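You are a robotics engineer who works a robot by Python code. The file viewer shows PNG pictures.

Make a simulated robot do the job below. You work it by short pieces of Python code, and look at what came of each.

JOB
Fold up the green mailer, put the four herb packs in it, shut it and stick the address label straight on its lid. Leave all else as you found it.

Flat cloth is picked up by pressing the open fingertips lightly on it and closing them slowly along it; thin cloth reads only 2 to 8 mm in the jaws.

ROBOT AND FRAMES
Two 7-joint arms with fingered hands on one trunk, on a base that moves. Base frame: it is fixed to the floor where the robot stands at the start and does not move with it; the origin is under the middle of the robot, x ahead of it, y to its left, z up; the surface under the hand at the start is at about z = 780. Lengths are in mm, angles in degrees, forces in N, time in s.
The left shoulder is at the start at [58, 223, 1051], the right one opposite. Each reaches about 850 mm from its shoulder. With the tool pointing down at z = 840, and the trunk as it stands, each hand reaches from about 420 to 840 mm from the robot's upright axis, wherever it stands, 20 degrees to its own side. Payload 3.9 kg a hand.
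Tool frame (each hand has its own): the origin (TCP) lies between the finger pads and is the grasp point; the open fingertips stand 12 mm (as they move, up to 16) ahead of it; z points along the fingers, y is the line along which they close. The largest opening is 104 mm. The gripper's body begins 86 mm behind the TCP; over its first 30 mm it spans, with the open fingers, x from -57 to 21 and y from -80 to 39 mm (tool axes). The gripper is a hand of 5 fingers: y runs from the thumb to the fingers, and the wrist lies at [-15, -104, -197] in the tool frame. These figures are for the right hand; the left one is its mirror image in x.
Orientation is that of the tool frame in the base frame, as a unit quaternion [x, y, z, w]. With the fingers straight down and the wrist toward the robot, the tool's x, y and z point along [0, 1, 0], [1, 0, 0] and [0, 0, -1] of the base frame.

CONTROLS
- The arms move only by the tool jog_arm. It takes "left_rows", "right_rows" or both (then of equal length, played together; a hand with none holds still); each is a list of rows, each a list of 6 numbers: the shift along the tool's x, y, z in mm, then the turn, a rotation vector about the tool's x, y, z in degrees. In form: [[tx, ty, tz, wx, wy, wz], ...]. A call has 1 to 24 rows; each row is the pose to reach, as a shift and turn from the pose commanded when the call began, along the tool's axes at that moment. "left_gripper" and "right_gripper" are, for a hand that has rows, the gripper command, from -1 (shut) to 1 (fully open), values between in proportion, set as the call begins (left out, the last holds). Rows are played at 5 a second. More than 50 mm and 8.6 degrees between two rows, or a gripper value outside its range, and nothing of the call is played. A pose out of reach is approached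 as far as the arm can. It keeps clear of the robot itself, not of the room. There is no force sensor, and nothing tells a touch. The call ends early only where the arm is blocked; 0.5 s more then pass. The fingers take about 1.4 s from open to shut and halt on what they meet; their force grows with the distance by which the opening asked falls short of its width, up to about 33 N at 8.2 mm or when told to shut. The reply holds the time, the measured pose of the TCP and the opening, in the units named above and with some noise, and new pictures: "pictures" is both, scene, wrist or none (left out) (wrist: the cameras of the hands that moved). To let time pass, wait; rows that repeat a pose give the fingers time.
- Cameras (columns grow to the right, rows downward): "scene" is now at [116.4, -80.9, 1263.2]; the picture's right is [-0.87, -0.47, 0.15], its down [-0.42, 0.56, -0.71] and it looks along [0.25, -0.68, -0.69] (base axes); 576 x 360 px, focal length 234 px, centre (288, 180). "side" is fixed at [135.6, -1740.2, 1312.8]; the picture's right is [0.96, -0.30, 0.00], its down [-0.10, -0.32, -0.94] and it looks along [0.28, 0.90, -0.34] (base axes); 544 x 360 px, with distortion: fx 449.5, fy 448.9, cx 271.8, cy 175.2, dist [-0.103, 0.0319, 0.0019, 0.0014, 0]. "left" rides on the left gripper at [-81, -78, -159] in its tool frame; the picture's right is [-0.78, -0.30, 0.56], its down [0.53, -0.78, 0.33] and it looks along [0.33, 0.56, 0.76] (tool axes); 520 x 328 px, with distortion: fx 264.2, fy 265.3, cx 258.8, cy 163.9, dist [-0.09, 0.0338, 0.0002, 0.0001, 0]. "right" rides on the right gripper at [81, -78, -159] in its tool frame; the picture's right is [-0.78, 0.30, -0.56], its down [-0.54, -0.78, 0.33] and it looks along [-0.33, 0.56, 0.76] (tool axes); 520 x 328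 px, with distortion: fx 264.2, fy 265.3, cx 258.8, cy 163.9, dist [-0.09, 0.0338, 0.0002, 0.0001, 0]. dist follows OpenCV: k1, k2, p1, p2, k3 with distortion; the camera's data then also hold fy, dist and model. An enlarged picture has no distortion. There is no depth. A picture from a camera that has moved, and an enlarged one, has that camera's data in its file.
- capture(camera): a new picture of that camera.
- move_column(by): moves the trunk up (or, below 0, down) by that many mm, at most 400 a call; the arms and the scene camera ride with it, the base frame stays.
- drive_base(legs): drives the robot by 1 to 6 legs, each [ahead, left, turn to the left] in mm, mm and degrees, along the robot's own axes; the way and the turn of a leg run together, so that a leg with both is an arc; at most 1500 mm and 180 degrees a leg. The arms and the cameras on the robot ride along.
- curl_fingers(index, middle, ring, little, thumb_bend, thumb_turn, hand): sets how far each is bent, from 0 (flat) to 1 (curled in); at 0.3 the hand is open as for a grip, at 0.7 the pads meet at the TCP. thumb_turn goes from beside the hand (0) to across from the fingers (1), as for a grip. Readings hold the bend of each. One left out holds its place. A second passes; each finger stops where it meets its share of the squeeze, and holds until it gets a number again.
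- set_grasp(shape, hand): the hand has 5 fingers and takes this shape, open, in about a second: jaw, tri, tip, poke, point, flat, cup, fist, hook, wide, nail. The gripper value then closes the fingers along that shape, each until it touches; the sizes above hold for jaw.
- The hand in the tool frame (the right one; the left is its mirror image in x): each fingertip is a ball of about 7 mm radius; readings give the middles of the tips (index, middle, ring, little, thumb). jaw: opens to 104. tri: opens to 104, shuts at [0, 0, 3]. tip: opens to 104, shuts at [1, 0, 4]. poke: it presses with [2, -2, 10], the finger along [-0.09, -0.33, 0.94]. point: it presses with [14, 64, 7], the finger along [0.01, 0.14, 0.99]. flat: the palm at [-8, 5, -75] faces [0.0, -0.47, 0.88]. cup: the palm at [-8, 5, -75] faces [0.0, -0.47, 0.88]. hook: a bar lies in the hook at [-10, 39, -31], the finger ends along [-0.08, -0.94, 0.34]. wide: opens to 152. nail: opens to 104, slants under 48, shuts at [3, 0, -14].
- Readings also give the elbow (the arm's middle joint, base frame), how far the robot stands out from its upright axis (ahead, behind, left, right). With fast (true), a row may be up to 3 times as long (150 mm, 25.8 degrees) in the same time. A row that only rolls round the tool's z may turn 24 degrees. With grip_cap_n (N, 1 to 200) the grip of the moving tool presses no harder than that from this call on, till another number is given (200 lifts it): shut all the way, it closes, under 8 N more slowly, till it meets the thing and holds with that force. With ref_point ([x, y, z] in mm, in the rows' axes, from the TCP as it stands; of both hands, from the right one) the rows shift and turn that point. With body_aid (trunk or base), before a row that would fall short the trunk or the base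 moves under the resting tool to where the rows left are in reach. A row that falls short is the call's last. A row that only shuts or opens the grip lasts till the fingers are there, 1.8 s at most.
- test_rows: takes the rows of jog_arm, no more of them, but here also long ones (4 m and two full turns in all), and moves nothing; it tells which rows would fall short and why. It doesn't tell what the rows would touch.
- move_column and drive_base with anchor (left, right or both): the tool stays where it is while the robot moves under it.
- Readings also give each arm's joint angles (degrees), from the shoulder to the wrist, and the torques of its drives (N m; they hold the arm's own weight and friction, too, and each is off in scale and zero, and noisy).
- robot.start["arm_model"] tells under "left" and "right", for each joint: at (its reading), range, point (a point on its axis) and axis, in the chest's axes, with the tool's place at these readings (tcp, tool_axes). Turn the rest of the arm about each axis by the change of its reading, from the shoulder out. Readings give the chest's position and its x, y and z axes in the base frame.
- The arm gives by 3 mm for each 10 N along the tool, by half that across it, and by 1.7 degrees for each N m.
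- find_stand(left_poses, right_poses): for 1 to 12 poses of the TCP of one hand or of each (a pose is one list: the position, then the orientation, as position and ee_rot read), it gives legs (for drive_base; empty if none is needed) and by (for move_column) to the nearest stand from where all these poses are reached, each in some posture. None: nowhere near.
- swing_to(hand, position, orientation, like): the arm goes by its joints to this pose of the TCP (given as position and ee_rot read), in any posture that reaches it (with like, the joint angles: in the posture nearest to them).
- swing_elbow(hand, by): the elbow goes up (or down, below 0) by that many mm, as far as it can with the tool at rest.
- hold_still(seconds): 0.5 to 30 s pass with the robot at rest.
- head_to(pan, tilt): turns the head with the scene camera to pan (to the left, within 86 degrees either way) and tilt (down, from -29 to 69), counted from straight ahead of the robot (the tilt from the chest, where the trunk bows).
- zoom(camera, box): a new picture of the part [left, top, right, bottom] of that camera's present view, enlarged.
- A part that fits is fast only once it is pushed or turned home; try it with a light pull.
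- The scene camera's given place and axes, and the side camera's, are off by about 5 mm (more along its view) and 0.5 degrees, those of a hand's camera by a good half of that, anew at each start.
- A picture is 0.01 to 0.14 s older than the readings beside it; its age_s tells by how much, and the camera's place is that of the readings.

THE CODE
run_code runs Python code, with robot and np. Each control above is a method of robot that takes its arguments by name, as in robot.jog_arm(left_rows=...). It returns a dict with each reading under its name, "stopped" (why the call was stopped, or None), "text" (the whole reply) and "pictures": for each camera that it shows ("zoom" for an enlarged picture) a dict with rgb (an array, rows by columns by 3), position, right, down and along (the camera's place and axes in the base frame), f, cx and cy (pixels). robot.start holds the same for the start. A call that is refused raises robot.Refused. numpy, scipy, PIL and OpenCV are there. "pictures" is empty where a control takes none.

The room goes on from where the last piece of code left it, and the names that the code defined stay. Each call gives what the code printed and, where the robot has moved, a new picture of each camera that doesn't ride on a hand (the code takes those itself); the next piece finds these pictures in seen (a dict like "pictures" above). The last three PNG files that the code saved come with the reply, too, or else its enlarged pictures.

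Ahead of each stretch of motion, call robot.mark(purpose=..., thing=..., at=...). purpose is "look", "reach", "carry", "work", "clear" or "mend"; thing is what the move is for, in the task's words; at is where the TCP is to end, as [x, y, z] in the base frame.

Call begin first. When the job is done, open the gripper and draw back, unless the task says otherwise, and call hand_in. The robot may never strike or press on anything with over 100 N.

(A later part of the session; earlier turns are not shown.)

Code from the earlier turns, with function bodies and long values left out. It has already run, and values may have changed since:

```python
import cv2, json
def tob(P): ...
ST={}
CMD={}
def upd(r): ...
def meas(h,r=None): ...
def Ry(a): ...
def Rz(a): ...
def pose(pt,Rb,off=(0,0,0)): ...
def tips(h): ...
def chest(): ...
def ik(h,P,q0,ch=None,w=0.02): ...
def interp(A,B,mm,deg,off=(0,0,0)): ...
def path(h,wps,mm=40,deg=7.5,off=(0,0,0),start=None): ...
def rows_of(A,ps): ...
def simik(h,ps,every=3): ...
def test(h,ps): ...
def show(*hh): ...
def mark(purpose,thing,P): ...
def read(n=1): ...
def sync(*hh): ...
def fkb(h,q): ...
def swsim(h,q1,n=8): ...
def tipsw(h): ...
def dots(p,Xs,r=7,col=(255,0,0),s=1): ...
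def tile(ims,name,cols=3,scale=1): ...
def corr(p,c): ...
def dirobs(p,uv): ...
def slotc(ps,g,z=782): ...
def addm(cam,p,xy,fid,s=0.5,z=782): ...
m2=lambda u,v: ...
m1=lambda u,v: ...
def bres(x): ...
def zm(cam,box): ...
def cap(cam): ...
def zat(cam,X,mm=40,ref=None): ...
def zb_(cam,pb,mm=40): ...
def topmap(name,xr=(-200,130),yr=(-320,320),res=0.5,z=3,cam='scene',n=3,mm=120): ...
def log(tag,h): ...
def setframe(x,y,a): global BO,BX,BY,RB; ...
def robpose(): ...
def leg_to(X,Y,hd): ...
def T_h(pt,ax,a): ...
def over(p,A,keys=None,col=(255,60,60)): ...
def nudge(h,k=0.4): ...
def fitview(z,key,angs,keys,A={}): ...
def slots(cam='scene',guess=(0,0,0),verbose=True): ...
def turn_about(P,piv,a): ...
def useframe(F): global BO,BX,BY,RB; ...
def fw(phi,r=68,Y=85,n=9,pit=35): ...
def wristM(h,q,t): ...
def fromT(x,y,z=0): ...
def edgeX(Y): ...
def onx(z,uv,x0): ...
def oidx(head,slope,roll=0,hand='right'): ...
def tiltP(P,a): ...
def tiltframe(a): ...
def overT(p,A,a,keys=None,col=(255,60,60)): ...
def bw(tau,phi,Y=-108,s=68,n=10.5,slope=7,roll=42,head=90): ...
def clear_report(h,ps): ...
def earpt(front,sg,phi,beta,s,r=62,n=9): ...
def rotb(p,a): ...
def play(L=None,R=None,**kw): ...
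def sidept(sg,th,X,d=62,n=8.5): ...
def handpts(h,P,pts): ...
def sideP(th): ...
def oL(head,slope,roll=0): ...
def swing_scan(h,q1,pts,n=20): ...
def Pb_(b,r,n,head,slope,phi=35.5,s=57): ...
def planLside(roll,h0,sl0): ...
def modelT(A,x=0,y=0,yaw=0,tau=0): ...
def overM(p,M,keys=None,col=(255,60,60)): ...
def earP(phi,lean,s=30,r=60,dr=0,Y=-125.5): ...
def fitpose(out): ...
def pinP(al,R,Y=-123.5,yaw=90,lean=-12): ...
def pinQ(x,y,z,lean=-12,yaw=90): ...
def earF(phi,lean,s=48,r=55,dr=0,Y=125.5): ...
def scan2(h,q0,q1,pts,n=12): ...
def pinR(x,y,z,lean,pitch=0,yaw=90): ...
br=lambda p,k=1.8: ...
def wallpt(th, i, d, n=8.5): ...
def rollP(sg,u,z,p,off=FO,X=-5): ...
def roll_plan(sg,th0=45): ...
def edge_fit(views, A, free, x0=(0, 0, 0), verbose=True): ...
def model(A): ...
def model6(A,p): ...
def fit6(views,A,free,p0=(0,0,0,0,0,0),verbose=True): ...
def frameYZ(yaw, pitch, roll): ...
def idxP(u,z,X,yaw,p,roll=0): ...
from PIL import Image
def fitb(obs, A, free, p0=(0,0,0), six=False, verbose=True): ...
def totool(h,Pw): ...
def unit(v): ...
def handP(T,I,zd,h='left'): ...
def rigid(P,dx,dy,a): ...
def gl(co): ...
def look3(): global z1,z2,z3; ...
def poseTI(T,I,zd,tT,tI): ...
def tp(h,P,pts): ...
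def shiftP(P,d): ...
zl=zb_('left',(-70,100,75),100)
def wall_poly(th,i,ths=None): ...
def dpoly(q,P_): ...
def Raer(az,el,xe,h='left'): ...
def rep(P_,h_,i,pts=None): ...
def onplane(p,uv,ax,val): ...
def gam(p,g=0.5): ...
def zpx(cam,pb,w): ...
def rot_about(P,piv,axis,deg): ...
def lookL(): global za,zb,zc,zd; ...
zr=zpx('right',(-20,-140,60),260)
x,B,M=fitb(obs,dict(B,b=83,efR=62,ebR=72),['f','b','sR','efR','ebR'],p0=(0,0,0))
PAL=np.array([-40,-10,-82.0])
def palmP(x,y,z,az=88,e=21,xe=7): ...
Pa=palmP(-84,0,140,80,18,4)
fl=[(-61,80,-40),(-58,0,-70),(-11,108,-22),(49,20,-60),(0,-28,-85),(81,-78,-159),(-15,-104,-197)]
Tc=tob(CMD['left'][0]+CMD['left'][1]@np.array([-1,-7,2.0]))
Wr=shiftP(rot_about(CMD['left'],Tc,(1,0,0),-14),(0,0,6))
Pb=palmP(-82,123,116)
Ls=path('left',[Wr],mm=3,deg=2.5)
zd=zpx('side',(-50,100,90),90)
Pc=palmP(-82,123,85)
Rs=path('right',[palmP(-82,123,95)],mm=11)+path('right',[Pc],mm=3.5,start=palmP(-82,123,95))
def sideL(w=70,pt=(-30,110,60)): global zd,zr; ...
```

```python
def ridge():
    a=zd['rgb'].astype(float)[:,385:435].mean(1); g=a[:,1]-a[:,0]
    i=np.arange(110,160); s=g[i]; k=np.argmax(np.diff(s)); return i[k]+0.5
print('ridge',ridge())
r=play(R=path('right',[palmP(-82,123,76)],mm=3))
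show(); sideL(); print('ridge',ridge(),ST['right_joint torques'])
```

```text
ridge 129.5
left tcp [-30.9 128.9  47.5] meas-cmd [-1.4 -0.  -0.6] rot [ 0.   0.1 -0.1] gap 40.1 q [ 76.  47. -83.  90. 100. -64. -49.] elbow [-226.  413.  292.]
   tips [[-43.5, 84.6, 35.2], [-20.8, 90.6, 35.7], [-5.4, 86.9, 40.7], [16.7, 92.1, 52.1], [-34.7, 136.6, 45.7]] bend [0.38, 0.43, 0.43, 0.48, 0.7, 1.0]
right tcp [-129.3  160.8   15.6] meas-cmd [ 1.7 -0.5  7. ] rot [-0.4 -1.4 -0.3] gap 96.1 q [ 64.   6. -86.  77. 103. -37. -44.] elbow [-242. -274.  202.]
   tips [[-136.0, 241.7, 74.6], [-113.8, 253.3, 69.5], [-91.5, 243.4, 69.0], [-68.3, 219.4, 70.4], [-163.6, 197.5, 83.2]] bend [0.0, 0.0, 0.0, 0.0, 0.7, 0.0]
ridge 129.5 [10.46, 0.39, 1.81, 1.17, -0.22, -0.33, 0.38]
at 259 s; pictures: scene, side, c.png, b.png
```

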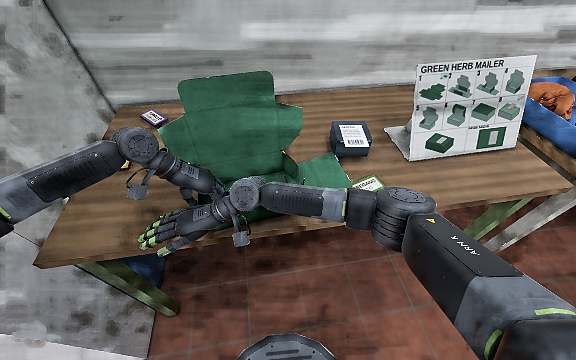

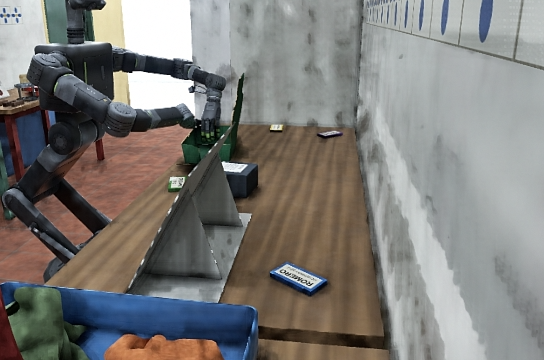

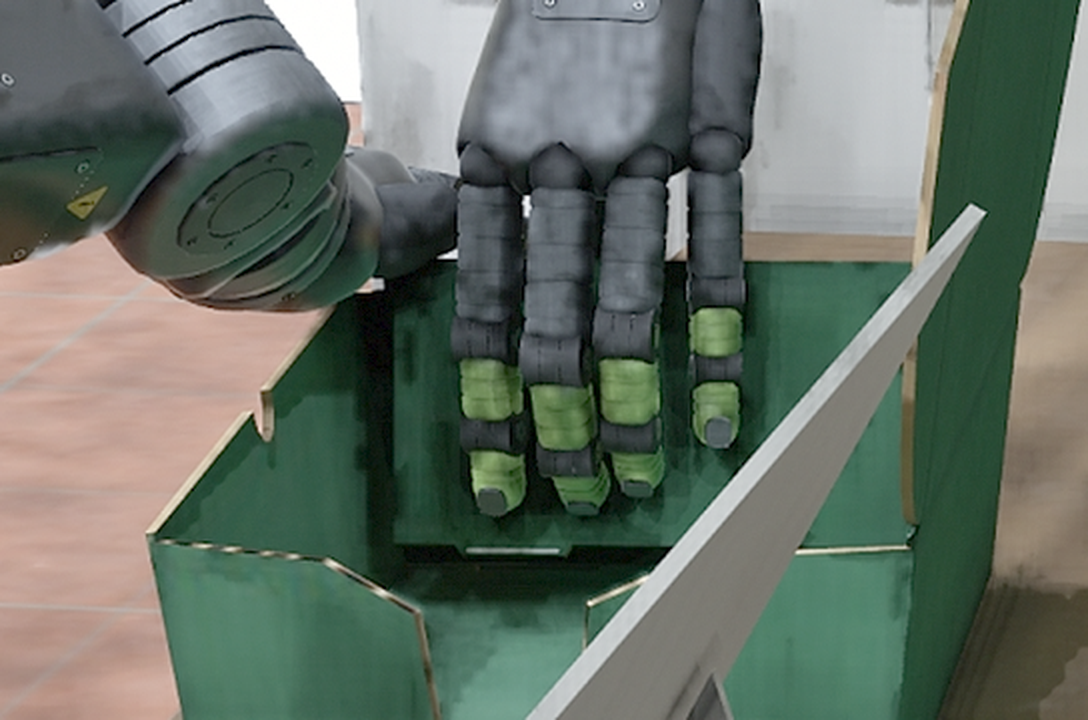

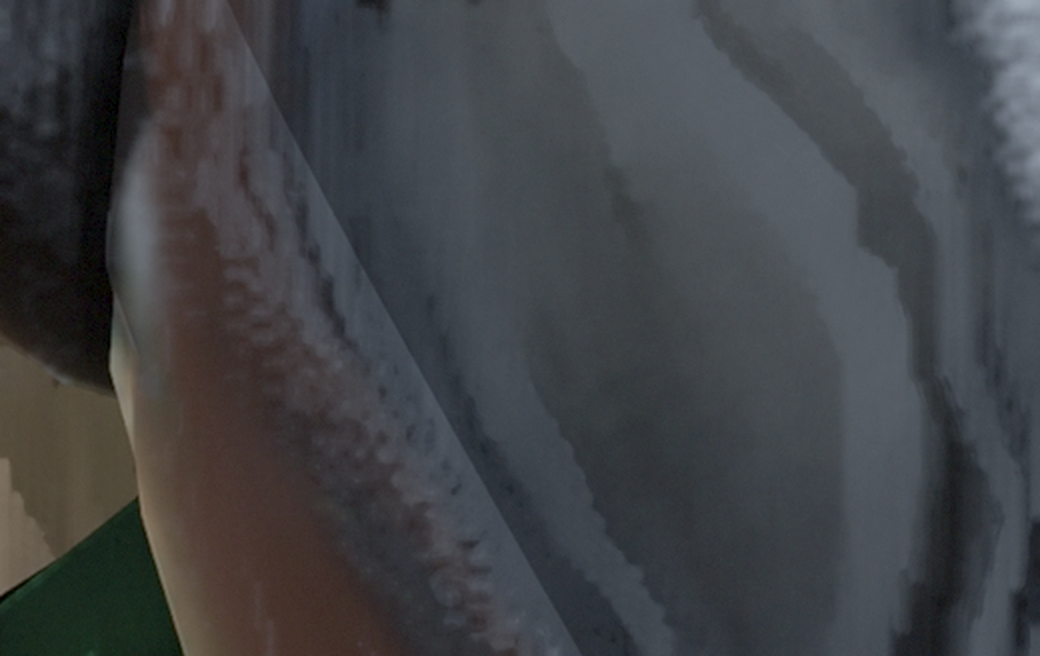

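```python
r=play(R=path('right',[palmP(-82,122,69)],mm=2.5))
show(); sideL(); print('ridge',ridge(),ST['right_joint torques'])
```

```text
left tcp [-30.3 129.5  49. ] meas-cmd [-0.8  0.5  0.9] rot [0.  0.1 0. ] gap 40.4 q [ 76.  47. -83.  90. 100. -64. -49.] elbow [-226.  413.  292.]
   tips [[-42.7, 85.1, 36.7], [-20.2, 89.8, 36.6], [-4.7, 87.5, 42.2], [17.4, 92.8, 53.6], [-33.4, 139.0, 46.9]] bend [0.38, 0.43, 0.43, 0.48, 0.7, 1.0]
right tcp [-127.5  162.4   13.7] meas-cmd [ 3.6  2.1 12.1] rot [-0.5 -2.  -0.3] gap 96.1 q [ 64.   6. -86.  77. 102. -37. -44.] elbow [-238. -274.  200.]
   tips [[-134.8, 243.4, 72.5], [-112.6, 254.9, 67.6], [-90.3, 245.0, 67.3], [-67.1, 221.1, 69.1], [-162.5, 199.2, 80.8]] bend [0.0, 0.0, 0.0, 0.0, 0.7, 0.0]
ridge 129.5 [6.44, 1.55, -1.74, -1.57, -0.56, -1.17, 0.53]
at 260 s; pictures: scene, side, c.png, b.png
```

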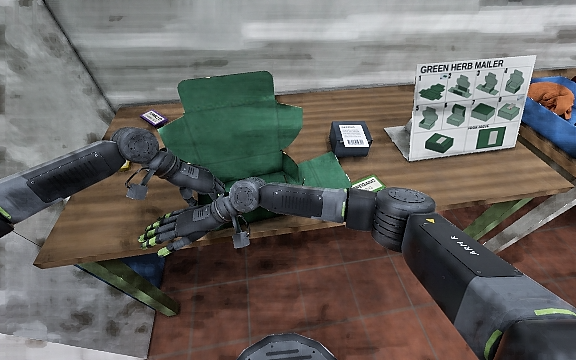

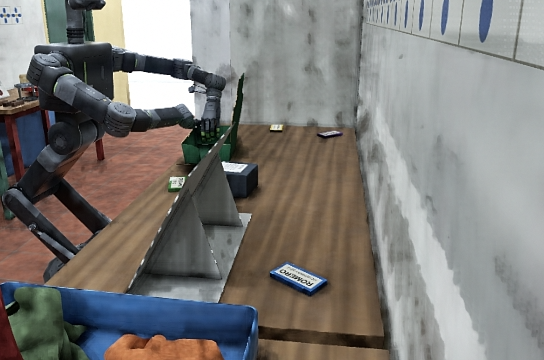

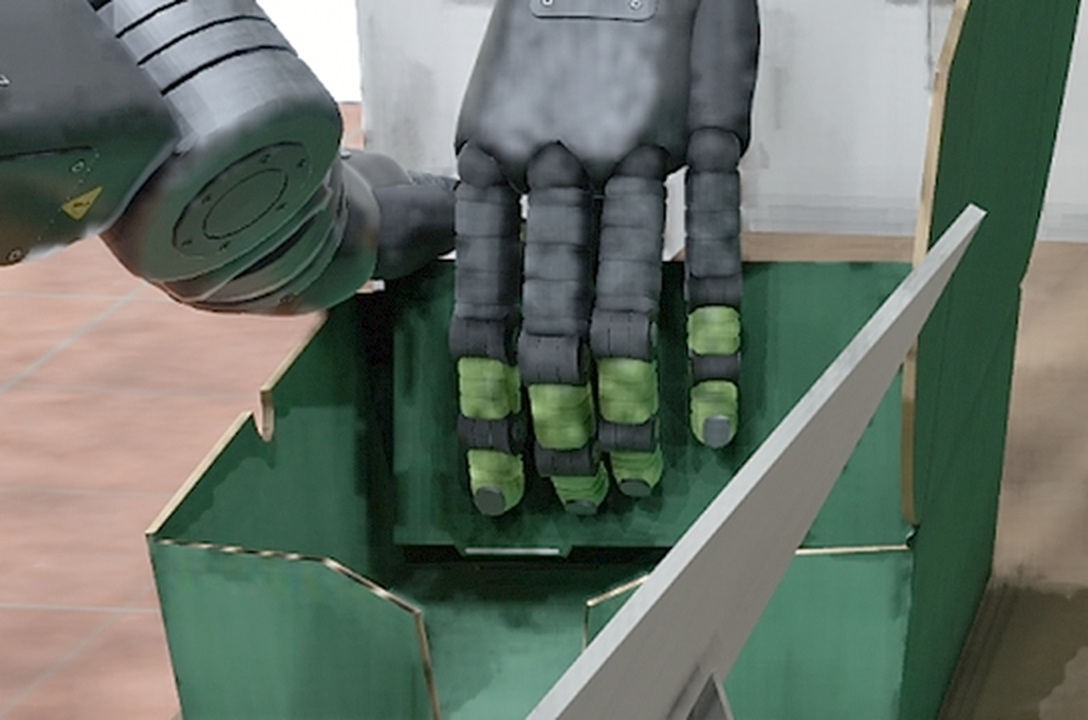

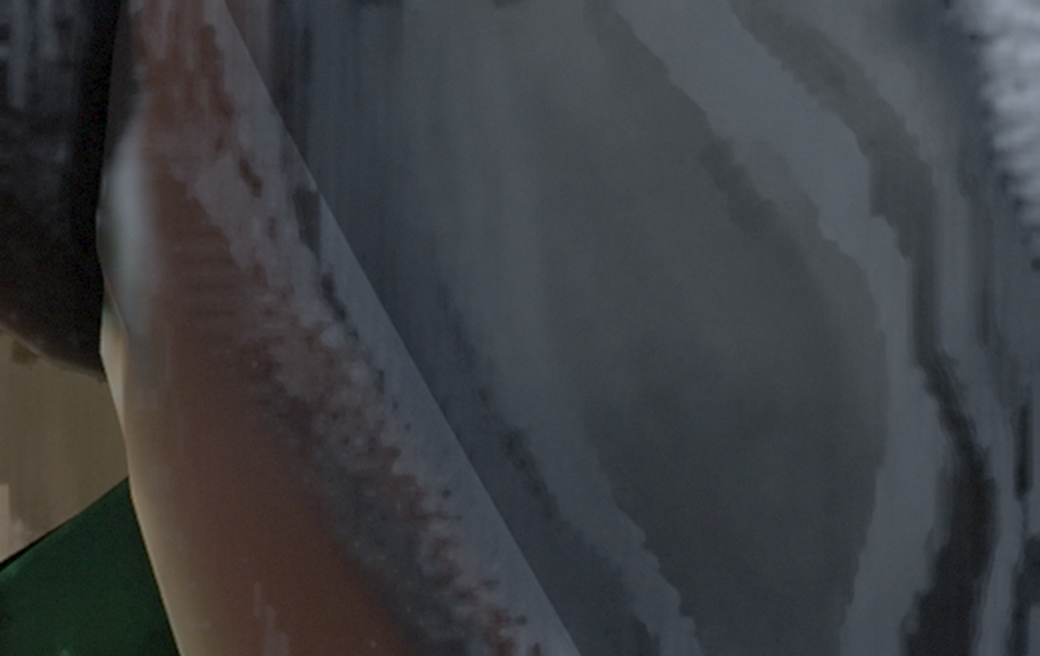

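```python
def finger_pts(c):
    """(y,z) of MCP, PIP, DIP, tip for finger curl c (approx.)"""
    C=[0,0.3,0.5,0.7,1.0]
    tip=np.array([np.interp(c,C,[98,59,34,7,-25]),np.interp(c,C,[-23,3,4,4,-22])])
    dip=np.array([np.interp(c,C,[82,58,43,24,-10]),np.interp(c,C,[-33,-16,-13,-8,-10])])
    pip=np.array([np.interp(c,C,[60,47,42,33,12]),np.interp(c,C,[-45,-37,-36,-31,-22])])
    return np.array([20,-68.]),pip,dip,tip
def hand_spheres(h,c=0.3,tb=None):
    tb=c if tb is None else tb
    S=[]
    for xx,dz,dy in [(6,0,0),(-11,0,0),(-28,-3,0),(-44,-18,-2)]:
        m,p,d,t=finger_pts(c)
        for q,rr in [(m+(0,-dz*0.6),11),((m+p)/2,9),(p,9),((p+d)/2,8),(d,8),(t,7.5)]: S.append((xx,q[0]+dy,q[1]+dz,rr))
    ty=np.interp(tb,[0,0.3,0.7],[-78,-60,-8]); tz=np.interp(tb,[0,0.3,0.7],[-8,2,3]); my=np.interp(tb,[0,0.3,0.7],[-50,-45,-35])
    T=np.array([ty,tz]); Mc=np.array([my,-53.])
    for s_,rr in [(0,7.5),(0.3,9),(0.6,10),(1,13)]: q=T+(Mc-T)*s_; S.append((0,q[0]-4*np.sin(np.pi*s_),q[1],rr))
    S.append((4,-30,-82,18))
    for xx in (6,-18,-41):
        for yy,zz in [(8,-90),(-18,-104),(-42,-120)]: S.append((xx,yy,zz,18))
    S+= [(-15,-68,-150,36),(-15,-104,-197,50),(85,-84,-168,28),(40,-92,-178,14)]
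    S=np.array(S,float)
    if h=='left': S[:,0]*=-1
    return S
def dpolygon(q,V):
    V=np.array(V,float); n=np.zeros(3)
    for a,b in zip(V,np.roll(V,-1,0)): n+=np.cross(a,b)
    n=unit(n); dd=(q-V[0])@n; qp=q-np.outer(dd,n)
    e1=unit(V[1]-V[0]); e2=np.cross(n,e1); P2=np.c_[(V-V[0])@e1,(V-V[0])@e2].astype(np.float32)
    q2=np.c_[(qp-V[0])@e1,(qp-V[0])@e2]
    din=np.array([max(0,-cv2.pointPolygonTest(P2,(float(a),float(b)),True)) for a,b in q2])
    return np.hypot(dd,din)
def clear(h,P_,M_,c=0.3,tb=None,keys=None,extra=None):
    S=hand_spheres(h,c,tb); q=np.array([tob(P_[0]+P_[1]@s[:3]) for s in S]); out={}
    for k in (keys or [k for k in M_ if k not in('slot','base')]):
        d=dpolygon(q,M_[k])-S[:,3]-1.5; j=int(np.argmin(d))
        if d[j]<15: out[k]=(round(float(d[j])),j)
    d=q[:,2]-S[:,3]; j=int(np.argmin(d)); out['Z']=(round(float(d[j])),j)
    if extra is not None:
        d=np.linalg.norm(q[:,None]-extra[None,:,:3],axis=2)-S[:,3,None]-extra[None,:,3]; out['other']=round(float(d.min()))
    return out
def spheres_at(h,P_,c=0.3,tb=None):
    S=hand_spheres(h,c,tb); return np.c_[[tob(P_[0]+P_[1]@s[:3]) for s in S],S[:,3]]
def Rzy(z,y):
    z=unit(z); y=unit(np.array(y,float)-z*np.dot(z,y)); return np.array([np.cross(y,z),y,z]).T
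A=dict(B,f=83,b=81,sL=90,iL=120,efL=90,ebL=90); Mm=model(A)
RS=spheres_at('right',meas('right'),0.0); RS=np.delete(RS,[24,25,26,27],0)
Rbk=Rzy((-0.33,-0.9,-0.29),(0.94,-0.34,0))
La=pose((-22,135,112),Raer(-88,5,0)); Lb=pose((2,205,118),Rzy((-0.1,-0.5,-0.86),(0.5,-0.8,0.4)))
Lc=pose((48,200,76),Rbk); Ld=pose((59,128,58),Rbk); Le=pose((35,127,58),Rbk)
Ls=path('left',[La,Lb,Lc,Ld],mm=30,deg=8)
print(len(Ls))
for P_ in Ls: print(np.round(tob(P_[0])),clear('left',P_,Mm,0.3,extra=RS))
simik('left',Ls,3); test('left',Ls)
```

```text
19
[-27. 131.  69.] {'iL': (-5, 11), 'Z': (55, 11), 'other': 18}
[-25. 133.  91.] {'Z': (80, 24), 'other': 23}
[-22. 135. 112.] {'Z': (97, 24), 'other': 27}
[-17. 149. 113.] {'Z': (94, 24), 'other': 38}
[-12. 163. 114.] {'Z': (91, 24), 'other': 38}
[ -8. 177. 116.] {'Z': (88, 24), 'other': 38}
[ -3. 191. 117.] {'Z': (86, 24), 'other': 37}
[  2. 205. 118.] {'Z': (85, 24), 'other': 38}
[  8. 204. 113.] {'Z': (81, 24), 'other': 37}
[ 13. 204. 108.] {'Z': (77, 24), 'other': 37}
[ 19. 203. 102.] {'Z': (74, 24), 'other': 38}
[ 25. 202.  97.] {'Z': (72, 24), 'other': 40}
[ 31. 202.  92.] {'dL': (13, 4), 'Z': (69, 23), 'other': 43}
[ 36. 201.  86.] {'dL': (10, 5), 'Z': (56, 23), 'other': 46}
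[ 42. 201.  81.] {'dL': (14, 5), 'Z': (43, 23), 'other': 49}
[ 48. 200.  76.] {'Z': (31, 23), 'other': 54}
[ 52. 176.  70.] {'dL': (13, 5), 'Z': (25, 23), 'other': 58}
[ 55. 152.  64.] {'b': (8, 5), 'l': (13, 5), 'ebL': (8, 5), 'dL': (13, 5), 'Z': (19, 23), 'other': 62}
[ 59. 128.  58.] {'b': (12, 5), 'ebL': (15, 24), 'dL': (14, 1), 'sL': (10, 24), 'Z': (13, 23), 'other': 65}
0 [ 76.  49. -80.  90. 104. -64. -51.] 0.0 elbow [-235.  426.  295.] wrist [-12. 223. 273.]
3 [ 73.  56. -73.  89. 117. -61. -55.] 0.0 elbow [-261.  453.  295.] wrist [ -9. 286. 290.]
6 [ 65.  61. -67.  82. 133. -57. -57.] 0.0 elbow [-293.  475.  283.] wrist [-12. 367. 254.]
9 [ 61.  59. -66.  72. 144. -59. -51.] 0.0 elbow [-291.  468.  266.] wrist [  0. 401. 212.]
12 [ 59.  53. -67.  60. 152. -62. -39.] 0.0 elbow [-276.  447.  246.] wrist [ 14. 413. 165.]
15 [ 56.  49. -67.  51. 160. -63. -26.] 0.0 elbow [-267.  428.  226.] wrist [ 16. 417. 119.]
18 [ 56.  42. -69.  53. 158. -55. -26.] 0.0 elbow [-250.  398.  211.] wrist [ 27. 345. 101.]
left every row is in reach
left fingertips at the last pose, as now bent (base frame): [[537.0, 34.0, 847.0], [537.0, 41.0, 826.0], [545.0, 48.0, 812.0], [551.0, 65.0, 795.0], [500.0, 75.0, 840.0]]
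at 260 s; pictures: scene, side
```

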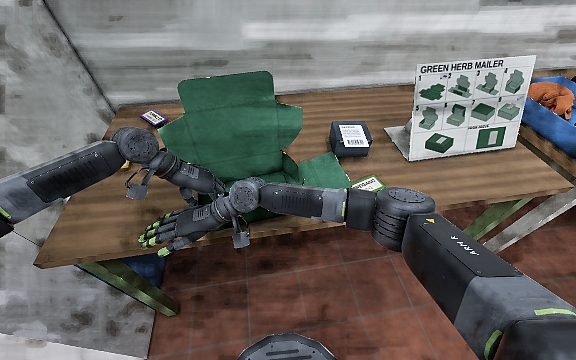

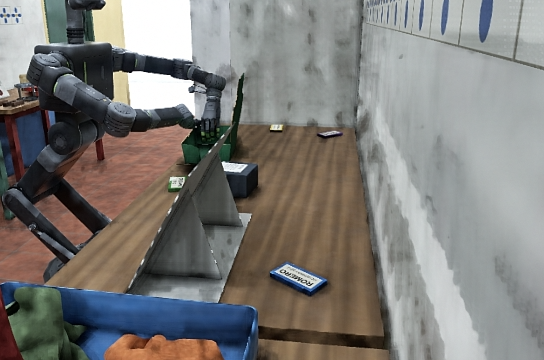

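```python
mark('reach','mailer: back wall, to push it upright',Ld)
Ls=path('left',[La],mm=14,deg=8)
r=play(L=Ls,lg=1,grip_cap_n=8)
show(); sideL(); print('ridge',ridge())
pl=cap('left'); Image.fromarray(gam(pl,0.6)).resize((1040,656),Image.LANCZOS).save('b.png')
```

```text
left tcp [-23.  135.3 112.1] meas-cmd [-1.   0.3  0.1] rot [-0.  -0.   0.1] gap 103.0 q [ 77.  54. -76.  91. 113. -63. -54.] elbow [-251.  442.  303.]
   tips [[-27.0, 81.4, 112.7], [-8.9, 76.8, 113.4], [6.1, 77.3, 117.1], [22.4, 85.7, 134.6], [-24.1, 193.5, 105.2]] bend [0.33, 0.3, 0.3, 0.34, 0.33, 0.97]
right tcp [-128.   160.9   12.9] meas-cmd [ 3.   0.5 11.3] rot [-0.8 -2.3 -0.1] gap 96.1 q [ 65.   5. -86.  77. 102. -37. -44.] elbow [-239. -271.  197.]
   tips [[-135.9, 242.1, 71.3], [-113.8, 253.7, 66.4], [-91.4, 243.9, 66.3], [-68.1, 220.0, 68.3], [-163.6, 197.8, 79.6]] bend [0.0, 0.0, 0.0, 0.0, 0.7, 0.0]
ridge 128.5
at 262 s; pictures: scene, side, c.png, b.png
```

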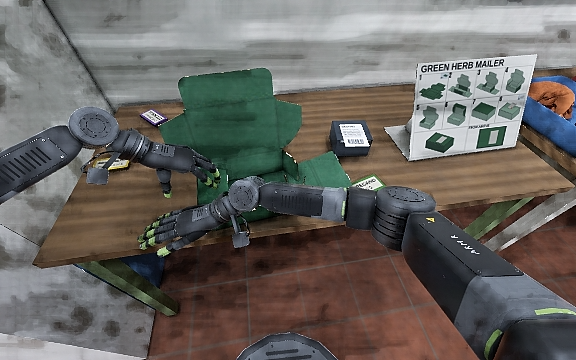

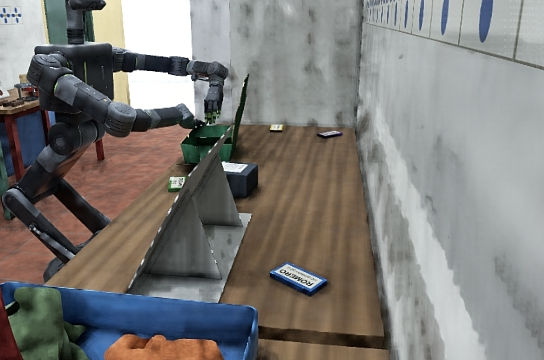

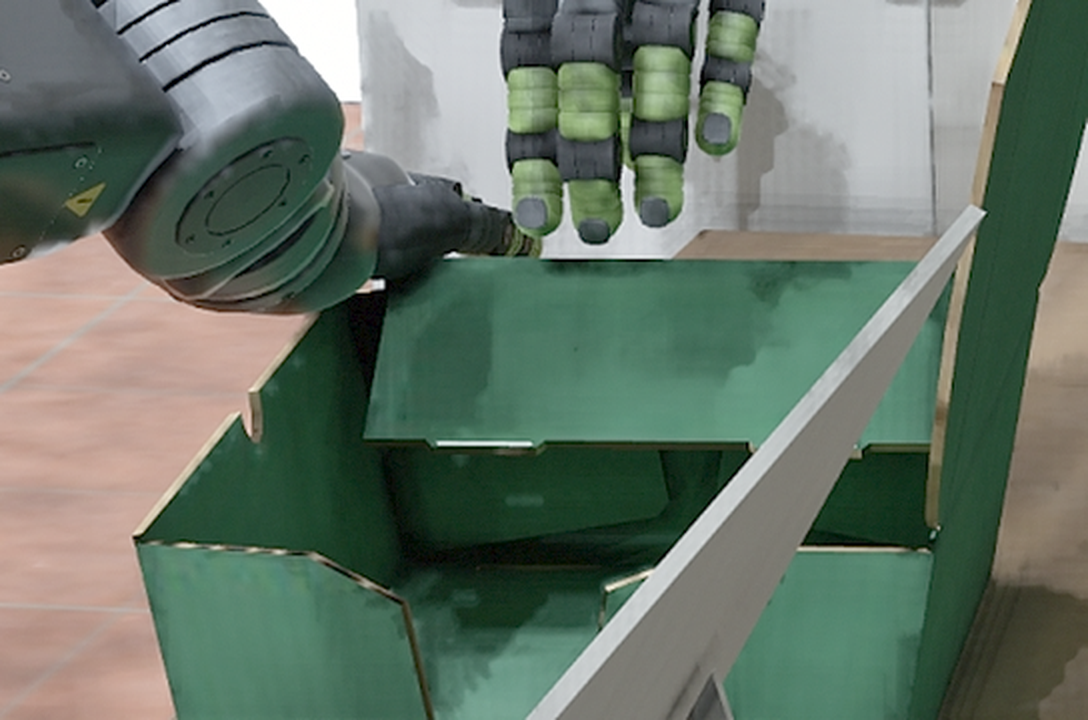

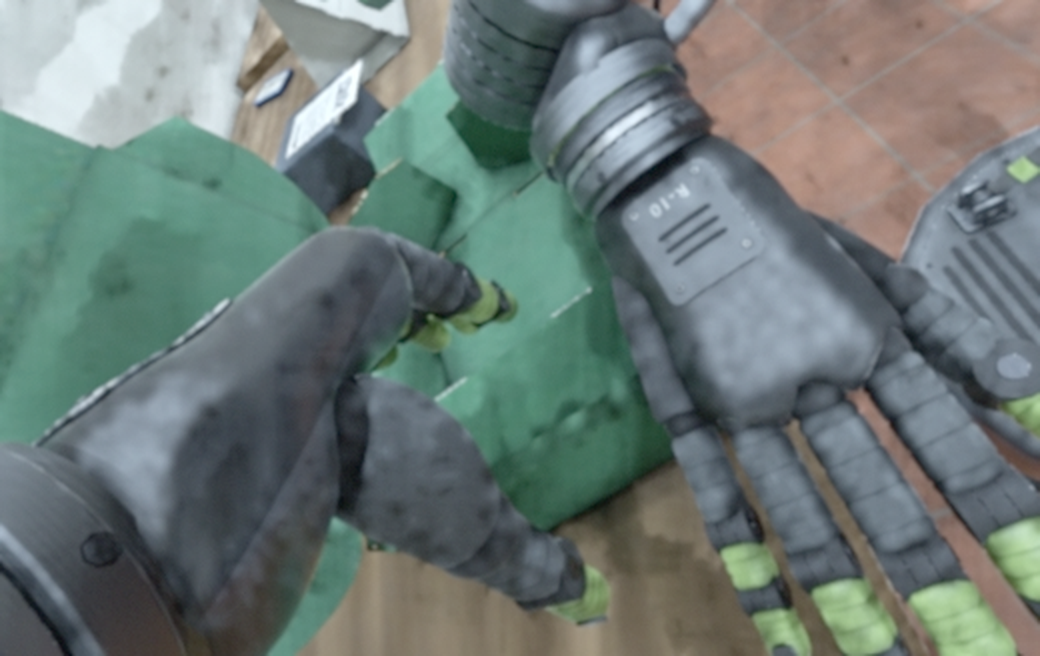

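```python
A=dict(B,f=79,b=77,sL=90,iL=108,efL=90,ebL=90); Mm=model(A)
Lb=pose((2,208,116),Rzy((-0.1,-0.5,-0.86),(0.5,-0.8,0.4)))
Lc=pose((52,204,72),Rbk); Ld=pose((61,129,57),Rbk)
Ls=path('left',[Lb,Lc,Ld],mm=28,deg=8)
print(len(Ls), [ {k:v for k,v in clear('left',P_,Mm,0.3,extra=RS).items() if (v[0] if isinstance(v,tuple) else v)<12} for P_ in Ls])
mark('reach','mailer: back wall, to push it upright',Ld)
r=play(L=Ls)
show(); sideL(90,(0,110,60)); print('ridge',ridge())
pl=cap('left'); Image.fromarray(gam(pl,0.6)).resize((1040,656),Image.LANCZOS).save('b.png')
```

```text
16 [{}, {}, {}, {}, {}, {}, {}, {}, {}, {}, {}, {}, {}, {}, {'b': (6, 5), 'ebL': (6, 5)}, {'b': (10, 5), 'sL': (11, 24)}]
left tcp [ 58.6 129.1  56.9] meas-cmd [-2.4  0.1 -0.1] rot [-0.2  0.   0.2] gap 103.0 q [ 47.  38. -46.  52. 137. -60. -17.] elbow [-264.  382.  178.]
   tips [[107.1, 105.5, 61.4], [114.1, 108.7, 45.8], [116.9, 116.0, 31.0], [118.8, 137.3, 20.3], [3.1, 147.7, 55.4]] bend [0.33, 0.3, 0.3, 0.34, 0.3, 0.97]
right tcp [-128.1  161.    12.8] meas-cmd [ 3.   0.7 11.2] rot [-0.8 -2.3 -0.1] gap 96.1 q [ 64.   5. -86.  77. 102. -37. -44.] elbow [-239. -273.  200.]
   tips [[-136.0, 242.3, 71.2], [-113.8, 253.9, 66.3], [-91.5, 244.1, 66.2], [-68.2, 220.2, 68.2], [-163.6, 198.0, 79.5]] bend [0.0, 0.0, 0.0, 0.0, 0.7, 0.0]
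ridge 116.5
at 266 s; pictures: scene, side, c.png, b.png
```

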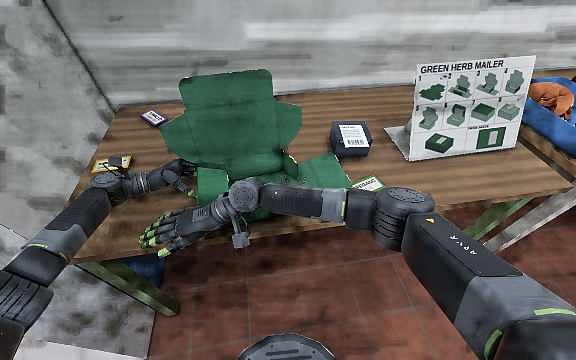

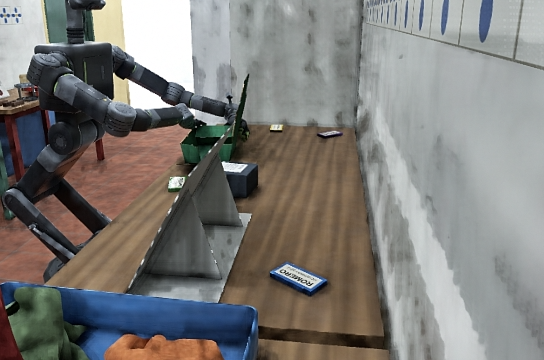

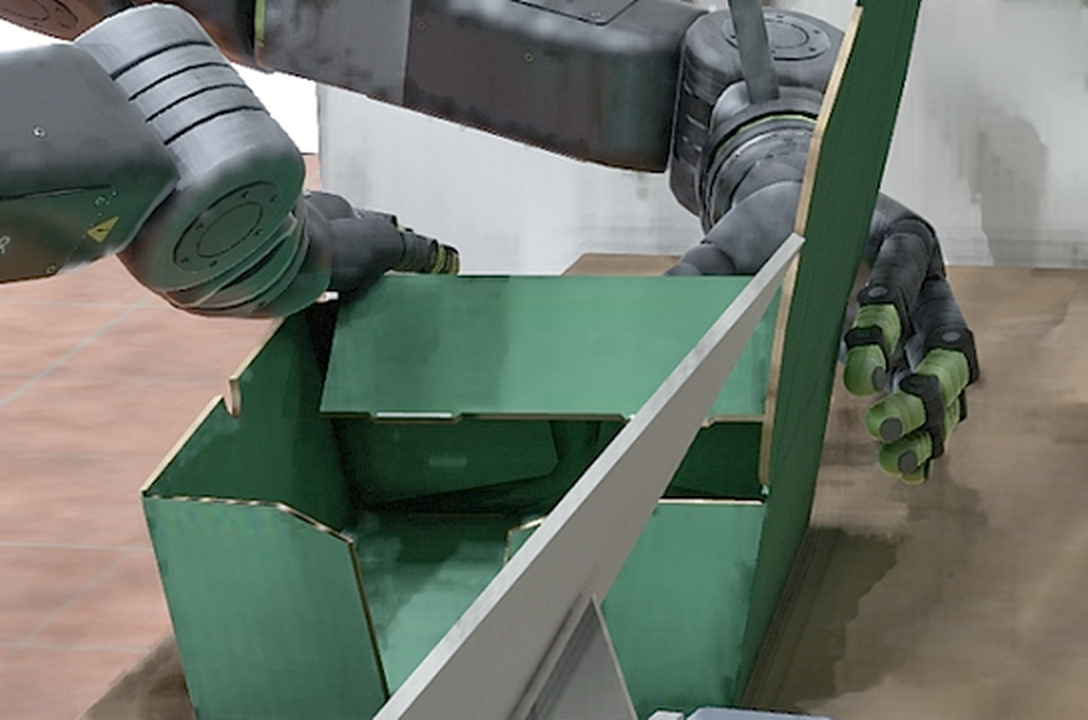

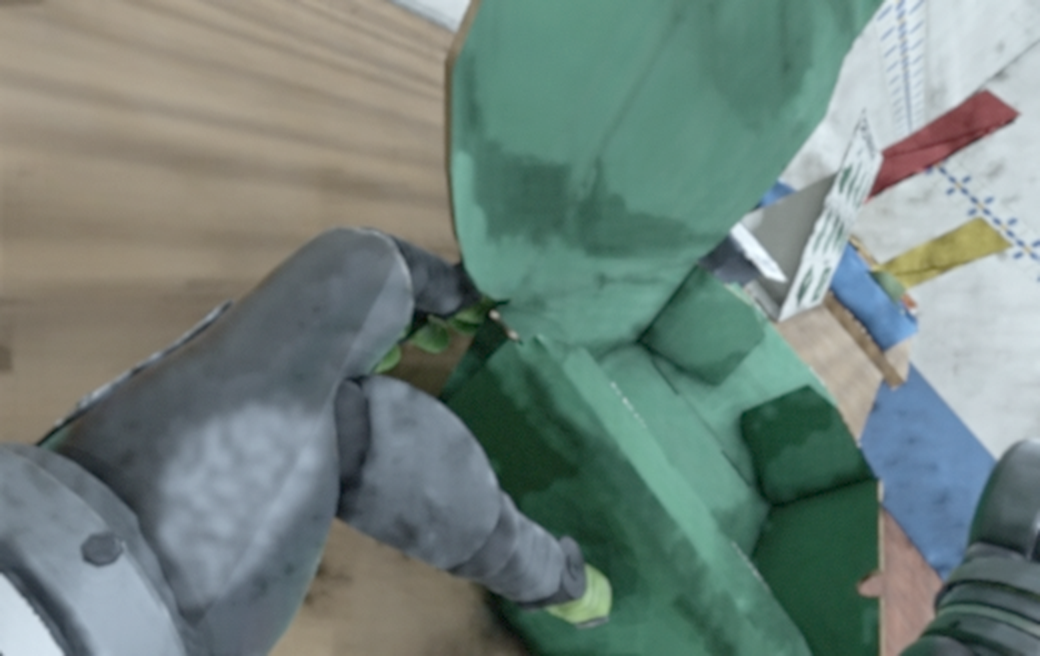

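```python
mark('work','mailer: push front and back walls upright',pose((40,123,57),Rbk))
upd(robot.curl_fingers(thumb_turn=1.0,thumb_bend=0.85,hand='right'))
upd(robot.curl_fingers(thumb_bend=0.42,hand='left'))
show()
print(np.round([totool('right',t) for t in tipsw('right')],1)); print(np.round([totool('left',t) for t in tipsw('left')],1))
z1=zpx('scene',(-100,110,50),110); Image.fromarray(gam(z1,0.7)).resize((1152,720),Image.LANCZOS).save('a.png')
zr=cap('right'); Image.fromarray(gam(zr,0.6)).resize((1040,656),Image.LANCZOS).save('b.png')
zd=zpx('side',(-40,110,60),90); Image.fromarray(gam(zd,0.6)).resize((1088,720),Image.LANCZOS).save('c.png')
```

```text
left tcp [ 58.6 129.3  57.1] meas-cmd [-2.4  0.3  0.1] rot [-0.2  0.   0.2] gap 87.6 q [ 47.  38. -46.  53. 137. -60. -17.] elbow [-264.  382.  178.]
   tips [[107.0, 105.7, 61.6], [114.0, 108.9, 46.0], [116.8, 116.2, 31.2], [118.7, 137.5, 20.5], [10.9, 142.7, 58.2]] bend [0.33, 0.3, 0.3, 0.34, 0.39, 0.97]
right tcp [-128.1  161.    12.8] meas-cmd [ 3.   0.7 11.2] rot [-0.8 -2.3 -0.1] gap 62.2 q [ 64.   5. -86.  77. 102. -37. -44.] elbow [-239. -273.  200.]
   tips [[-136.0, 242.3, 71.2], [-113.8, 253.9, 66.3], [-91.5, 244.1, 66.2], [-68.2, 220.2, 68.2], [-181.8, 181.3, 77.1]] bend [0.0, 0.0, 0.0, 0.0, 0.82, 0.1]
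[[ 11.9  96.3 -25.7]
 [-10.7 105.9 -18.9]
 [-32.9  97.1 -24. ]
 [-55.7  75.9 -36. ]
 [ 58.6  40.2 -48.8]]
[[ -5.9  53.6   4.1]
 [ 10.6  59.1   3.4]
 [ 27.   59.2   0.2]
 [ 43.2  53.7 -16.6]
 [ -2.1 -49.4   3.2]]
at 268 s; pictures: scene, side, a.png, b.png, c.png
```

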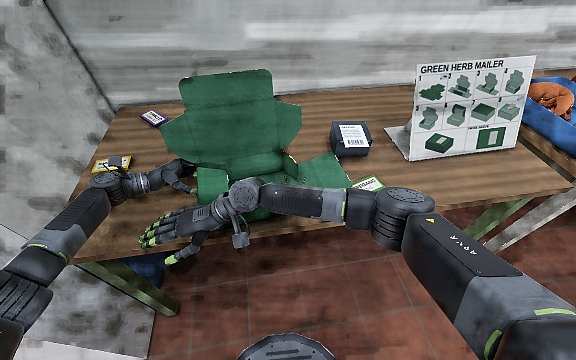

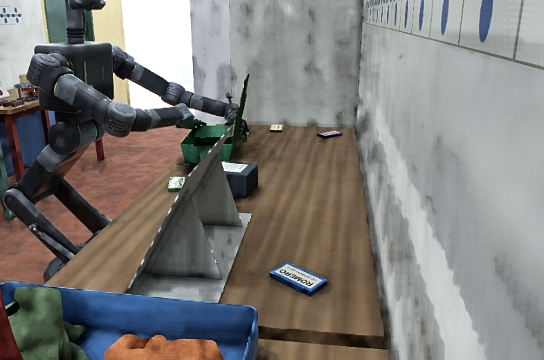

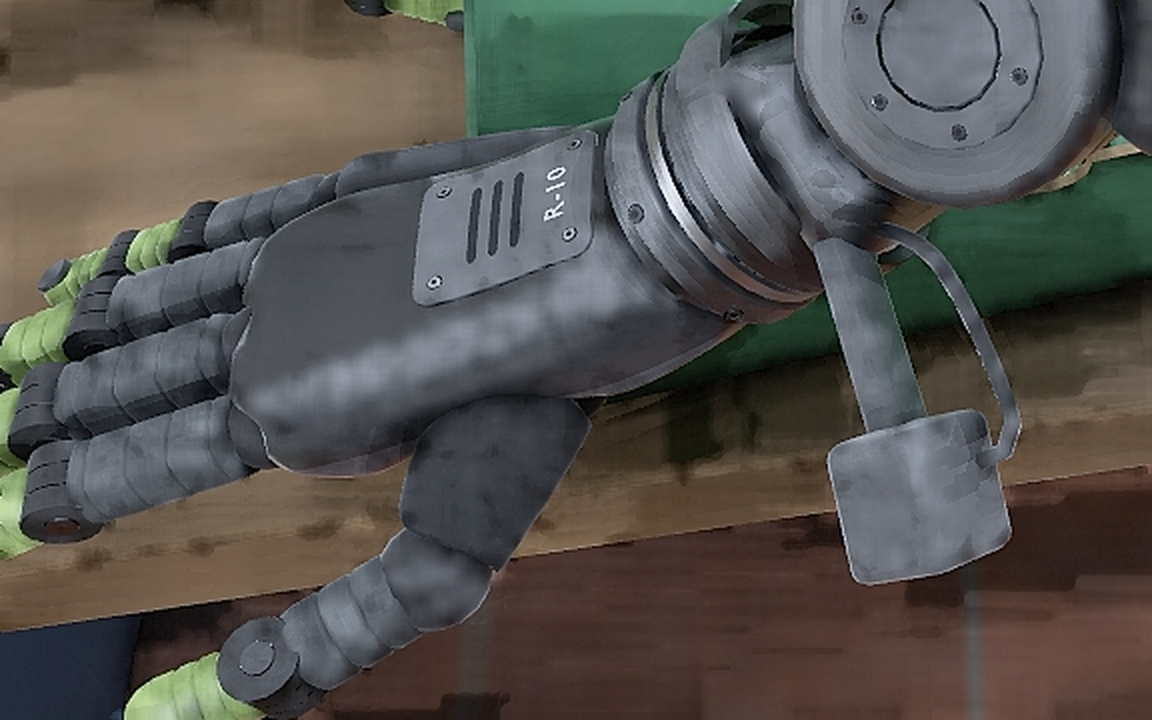

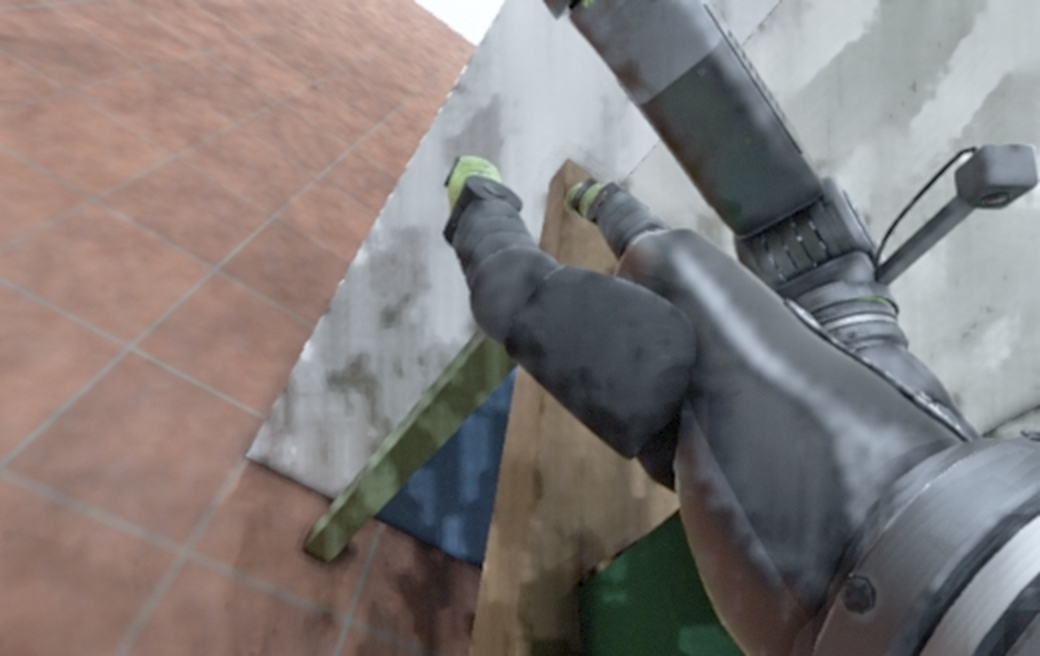

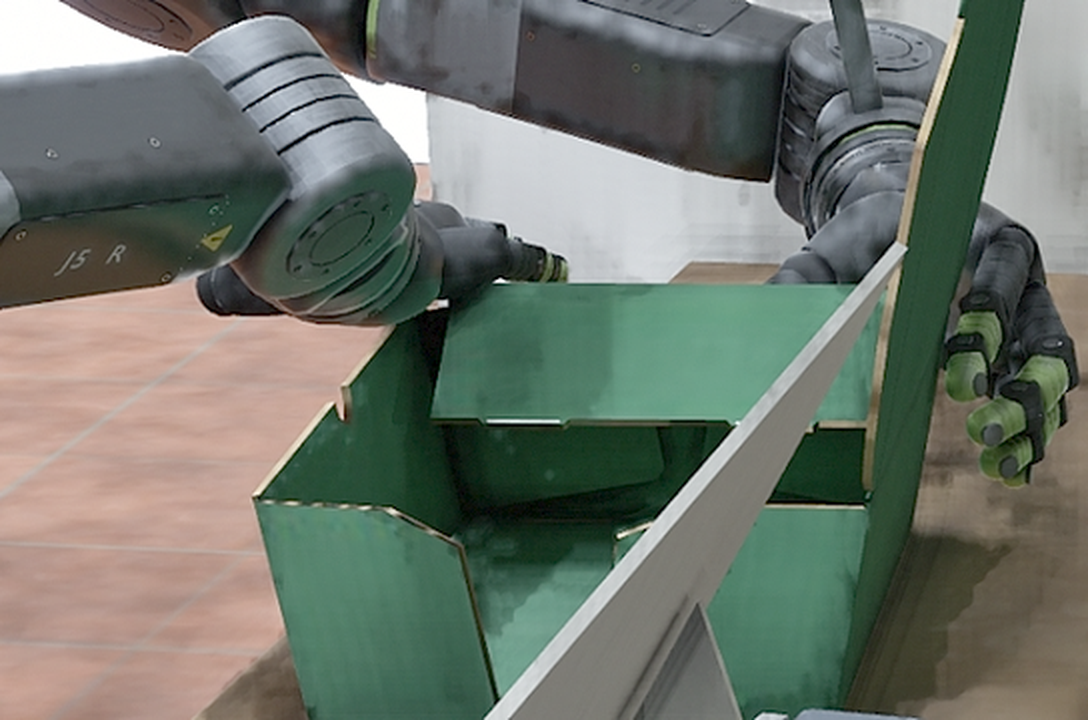

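```python
Le=pose((40,122,57),Rbk)
Ls=[CMD['left']]+path('left',[Le],mm=4)
Rs=path('right',[palmP(-82,121,77)],mm=4)
r=play(L=Ls,R=Rs)
show()
print(np.round([totool('right',t) for t in tipsw('right')],1)); print(np.round([totool('left',t) for t in tipsw('left')],1))
def look4():
    global zl,zd,zr
    zl=zpx('left',(20,125,80),200); Image.fromarray(gam(zl,0.55)).resize((1040,656),Image.LANCZOS).save('a.png')
    zr=cap('right'); Image.fromarray(gam(zr,0.6)).resize((1040,656),Image.LANCZOS).save('b.png')
    zd=zpx('side',(-30,110,60),70); Image.fromarray(gam(zd,0.6)).resize((1088,720),Image.LANCZOS).save('c.png')
look4(); print('ridge',ridge())
```

```text
left tcp [ 41.  122.7  57.3] meas-cmd [1.  0.7 0.3] rot [-0.2  0.1  0.3] gap 89.2 q [ 44.  41. -45.  61. 137. -56. -15.] elbow [-280.  395.  172.]
   tips [[93.6, 99.0, 61.8], [96.5, 102.5, 46.1], [99.2, 109.7, 31.3], [102.0, 132.4, 21.4], [-3.5, 135.8, 60.6]] bend [0.3, 0.3, 0.3, 0.33, 0.42, 0.97]
right tcp [-128.8  159.6   14.5] meas-cmd [2.3 0.2 4.9] rot [-0.6 -1.3 -0. ] gap 70.5 q [ 64.   6. -86.  77. 102. -38. -44.] elbow [-239. -275.  201.]
   tips [[-135.6, 240.7, 73.2], [-113.6, 252.3, 68.0], [-91.2, 242.5, 67.4], [-67.9, 218.7, 68.9], [-181.3, 170.6, 59.2]] bend [0.0, 0.0, 0.0, 0.0, 0.85, 0.29]
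[[ 11.9  96.3 -25.7]
 [-10.7 105.9 -18.9]
 [-32.9  97.1 -24. ]
 [-55.7  75.9 -36. ]
 [ 56.6  24.6 -32.7]]
[[ -5.7  57.5   3. ]
 [ 10.6  59.1   3.4]
 [ 27.   59.2   0.2]
 [ 42.8  54.1 -18.3]
 [ -3.9 -46.3   1.8]]
ridge 132.5
at 270 s; pictures: scene, side, a.png, b.png, c.png
```

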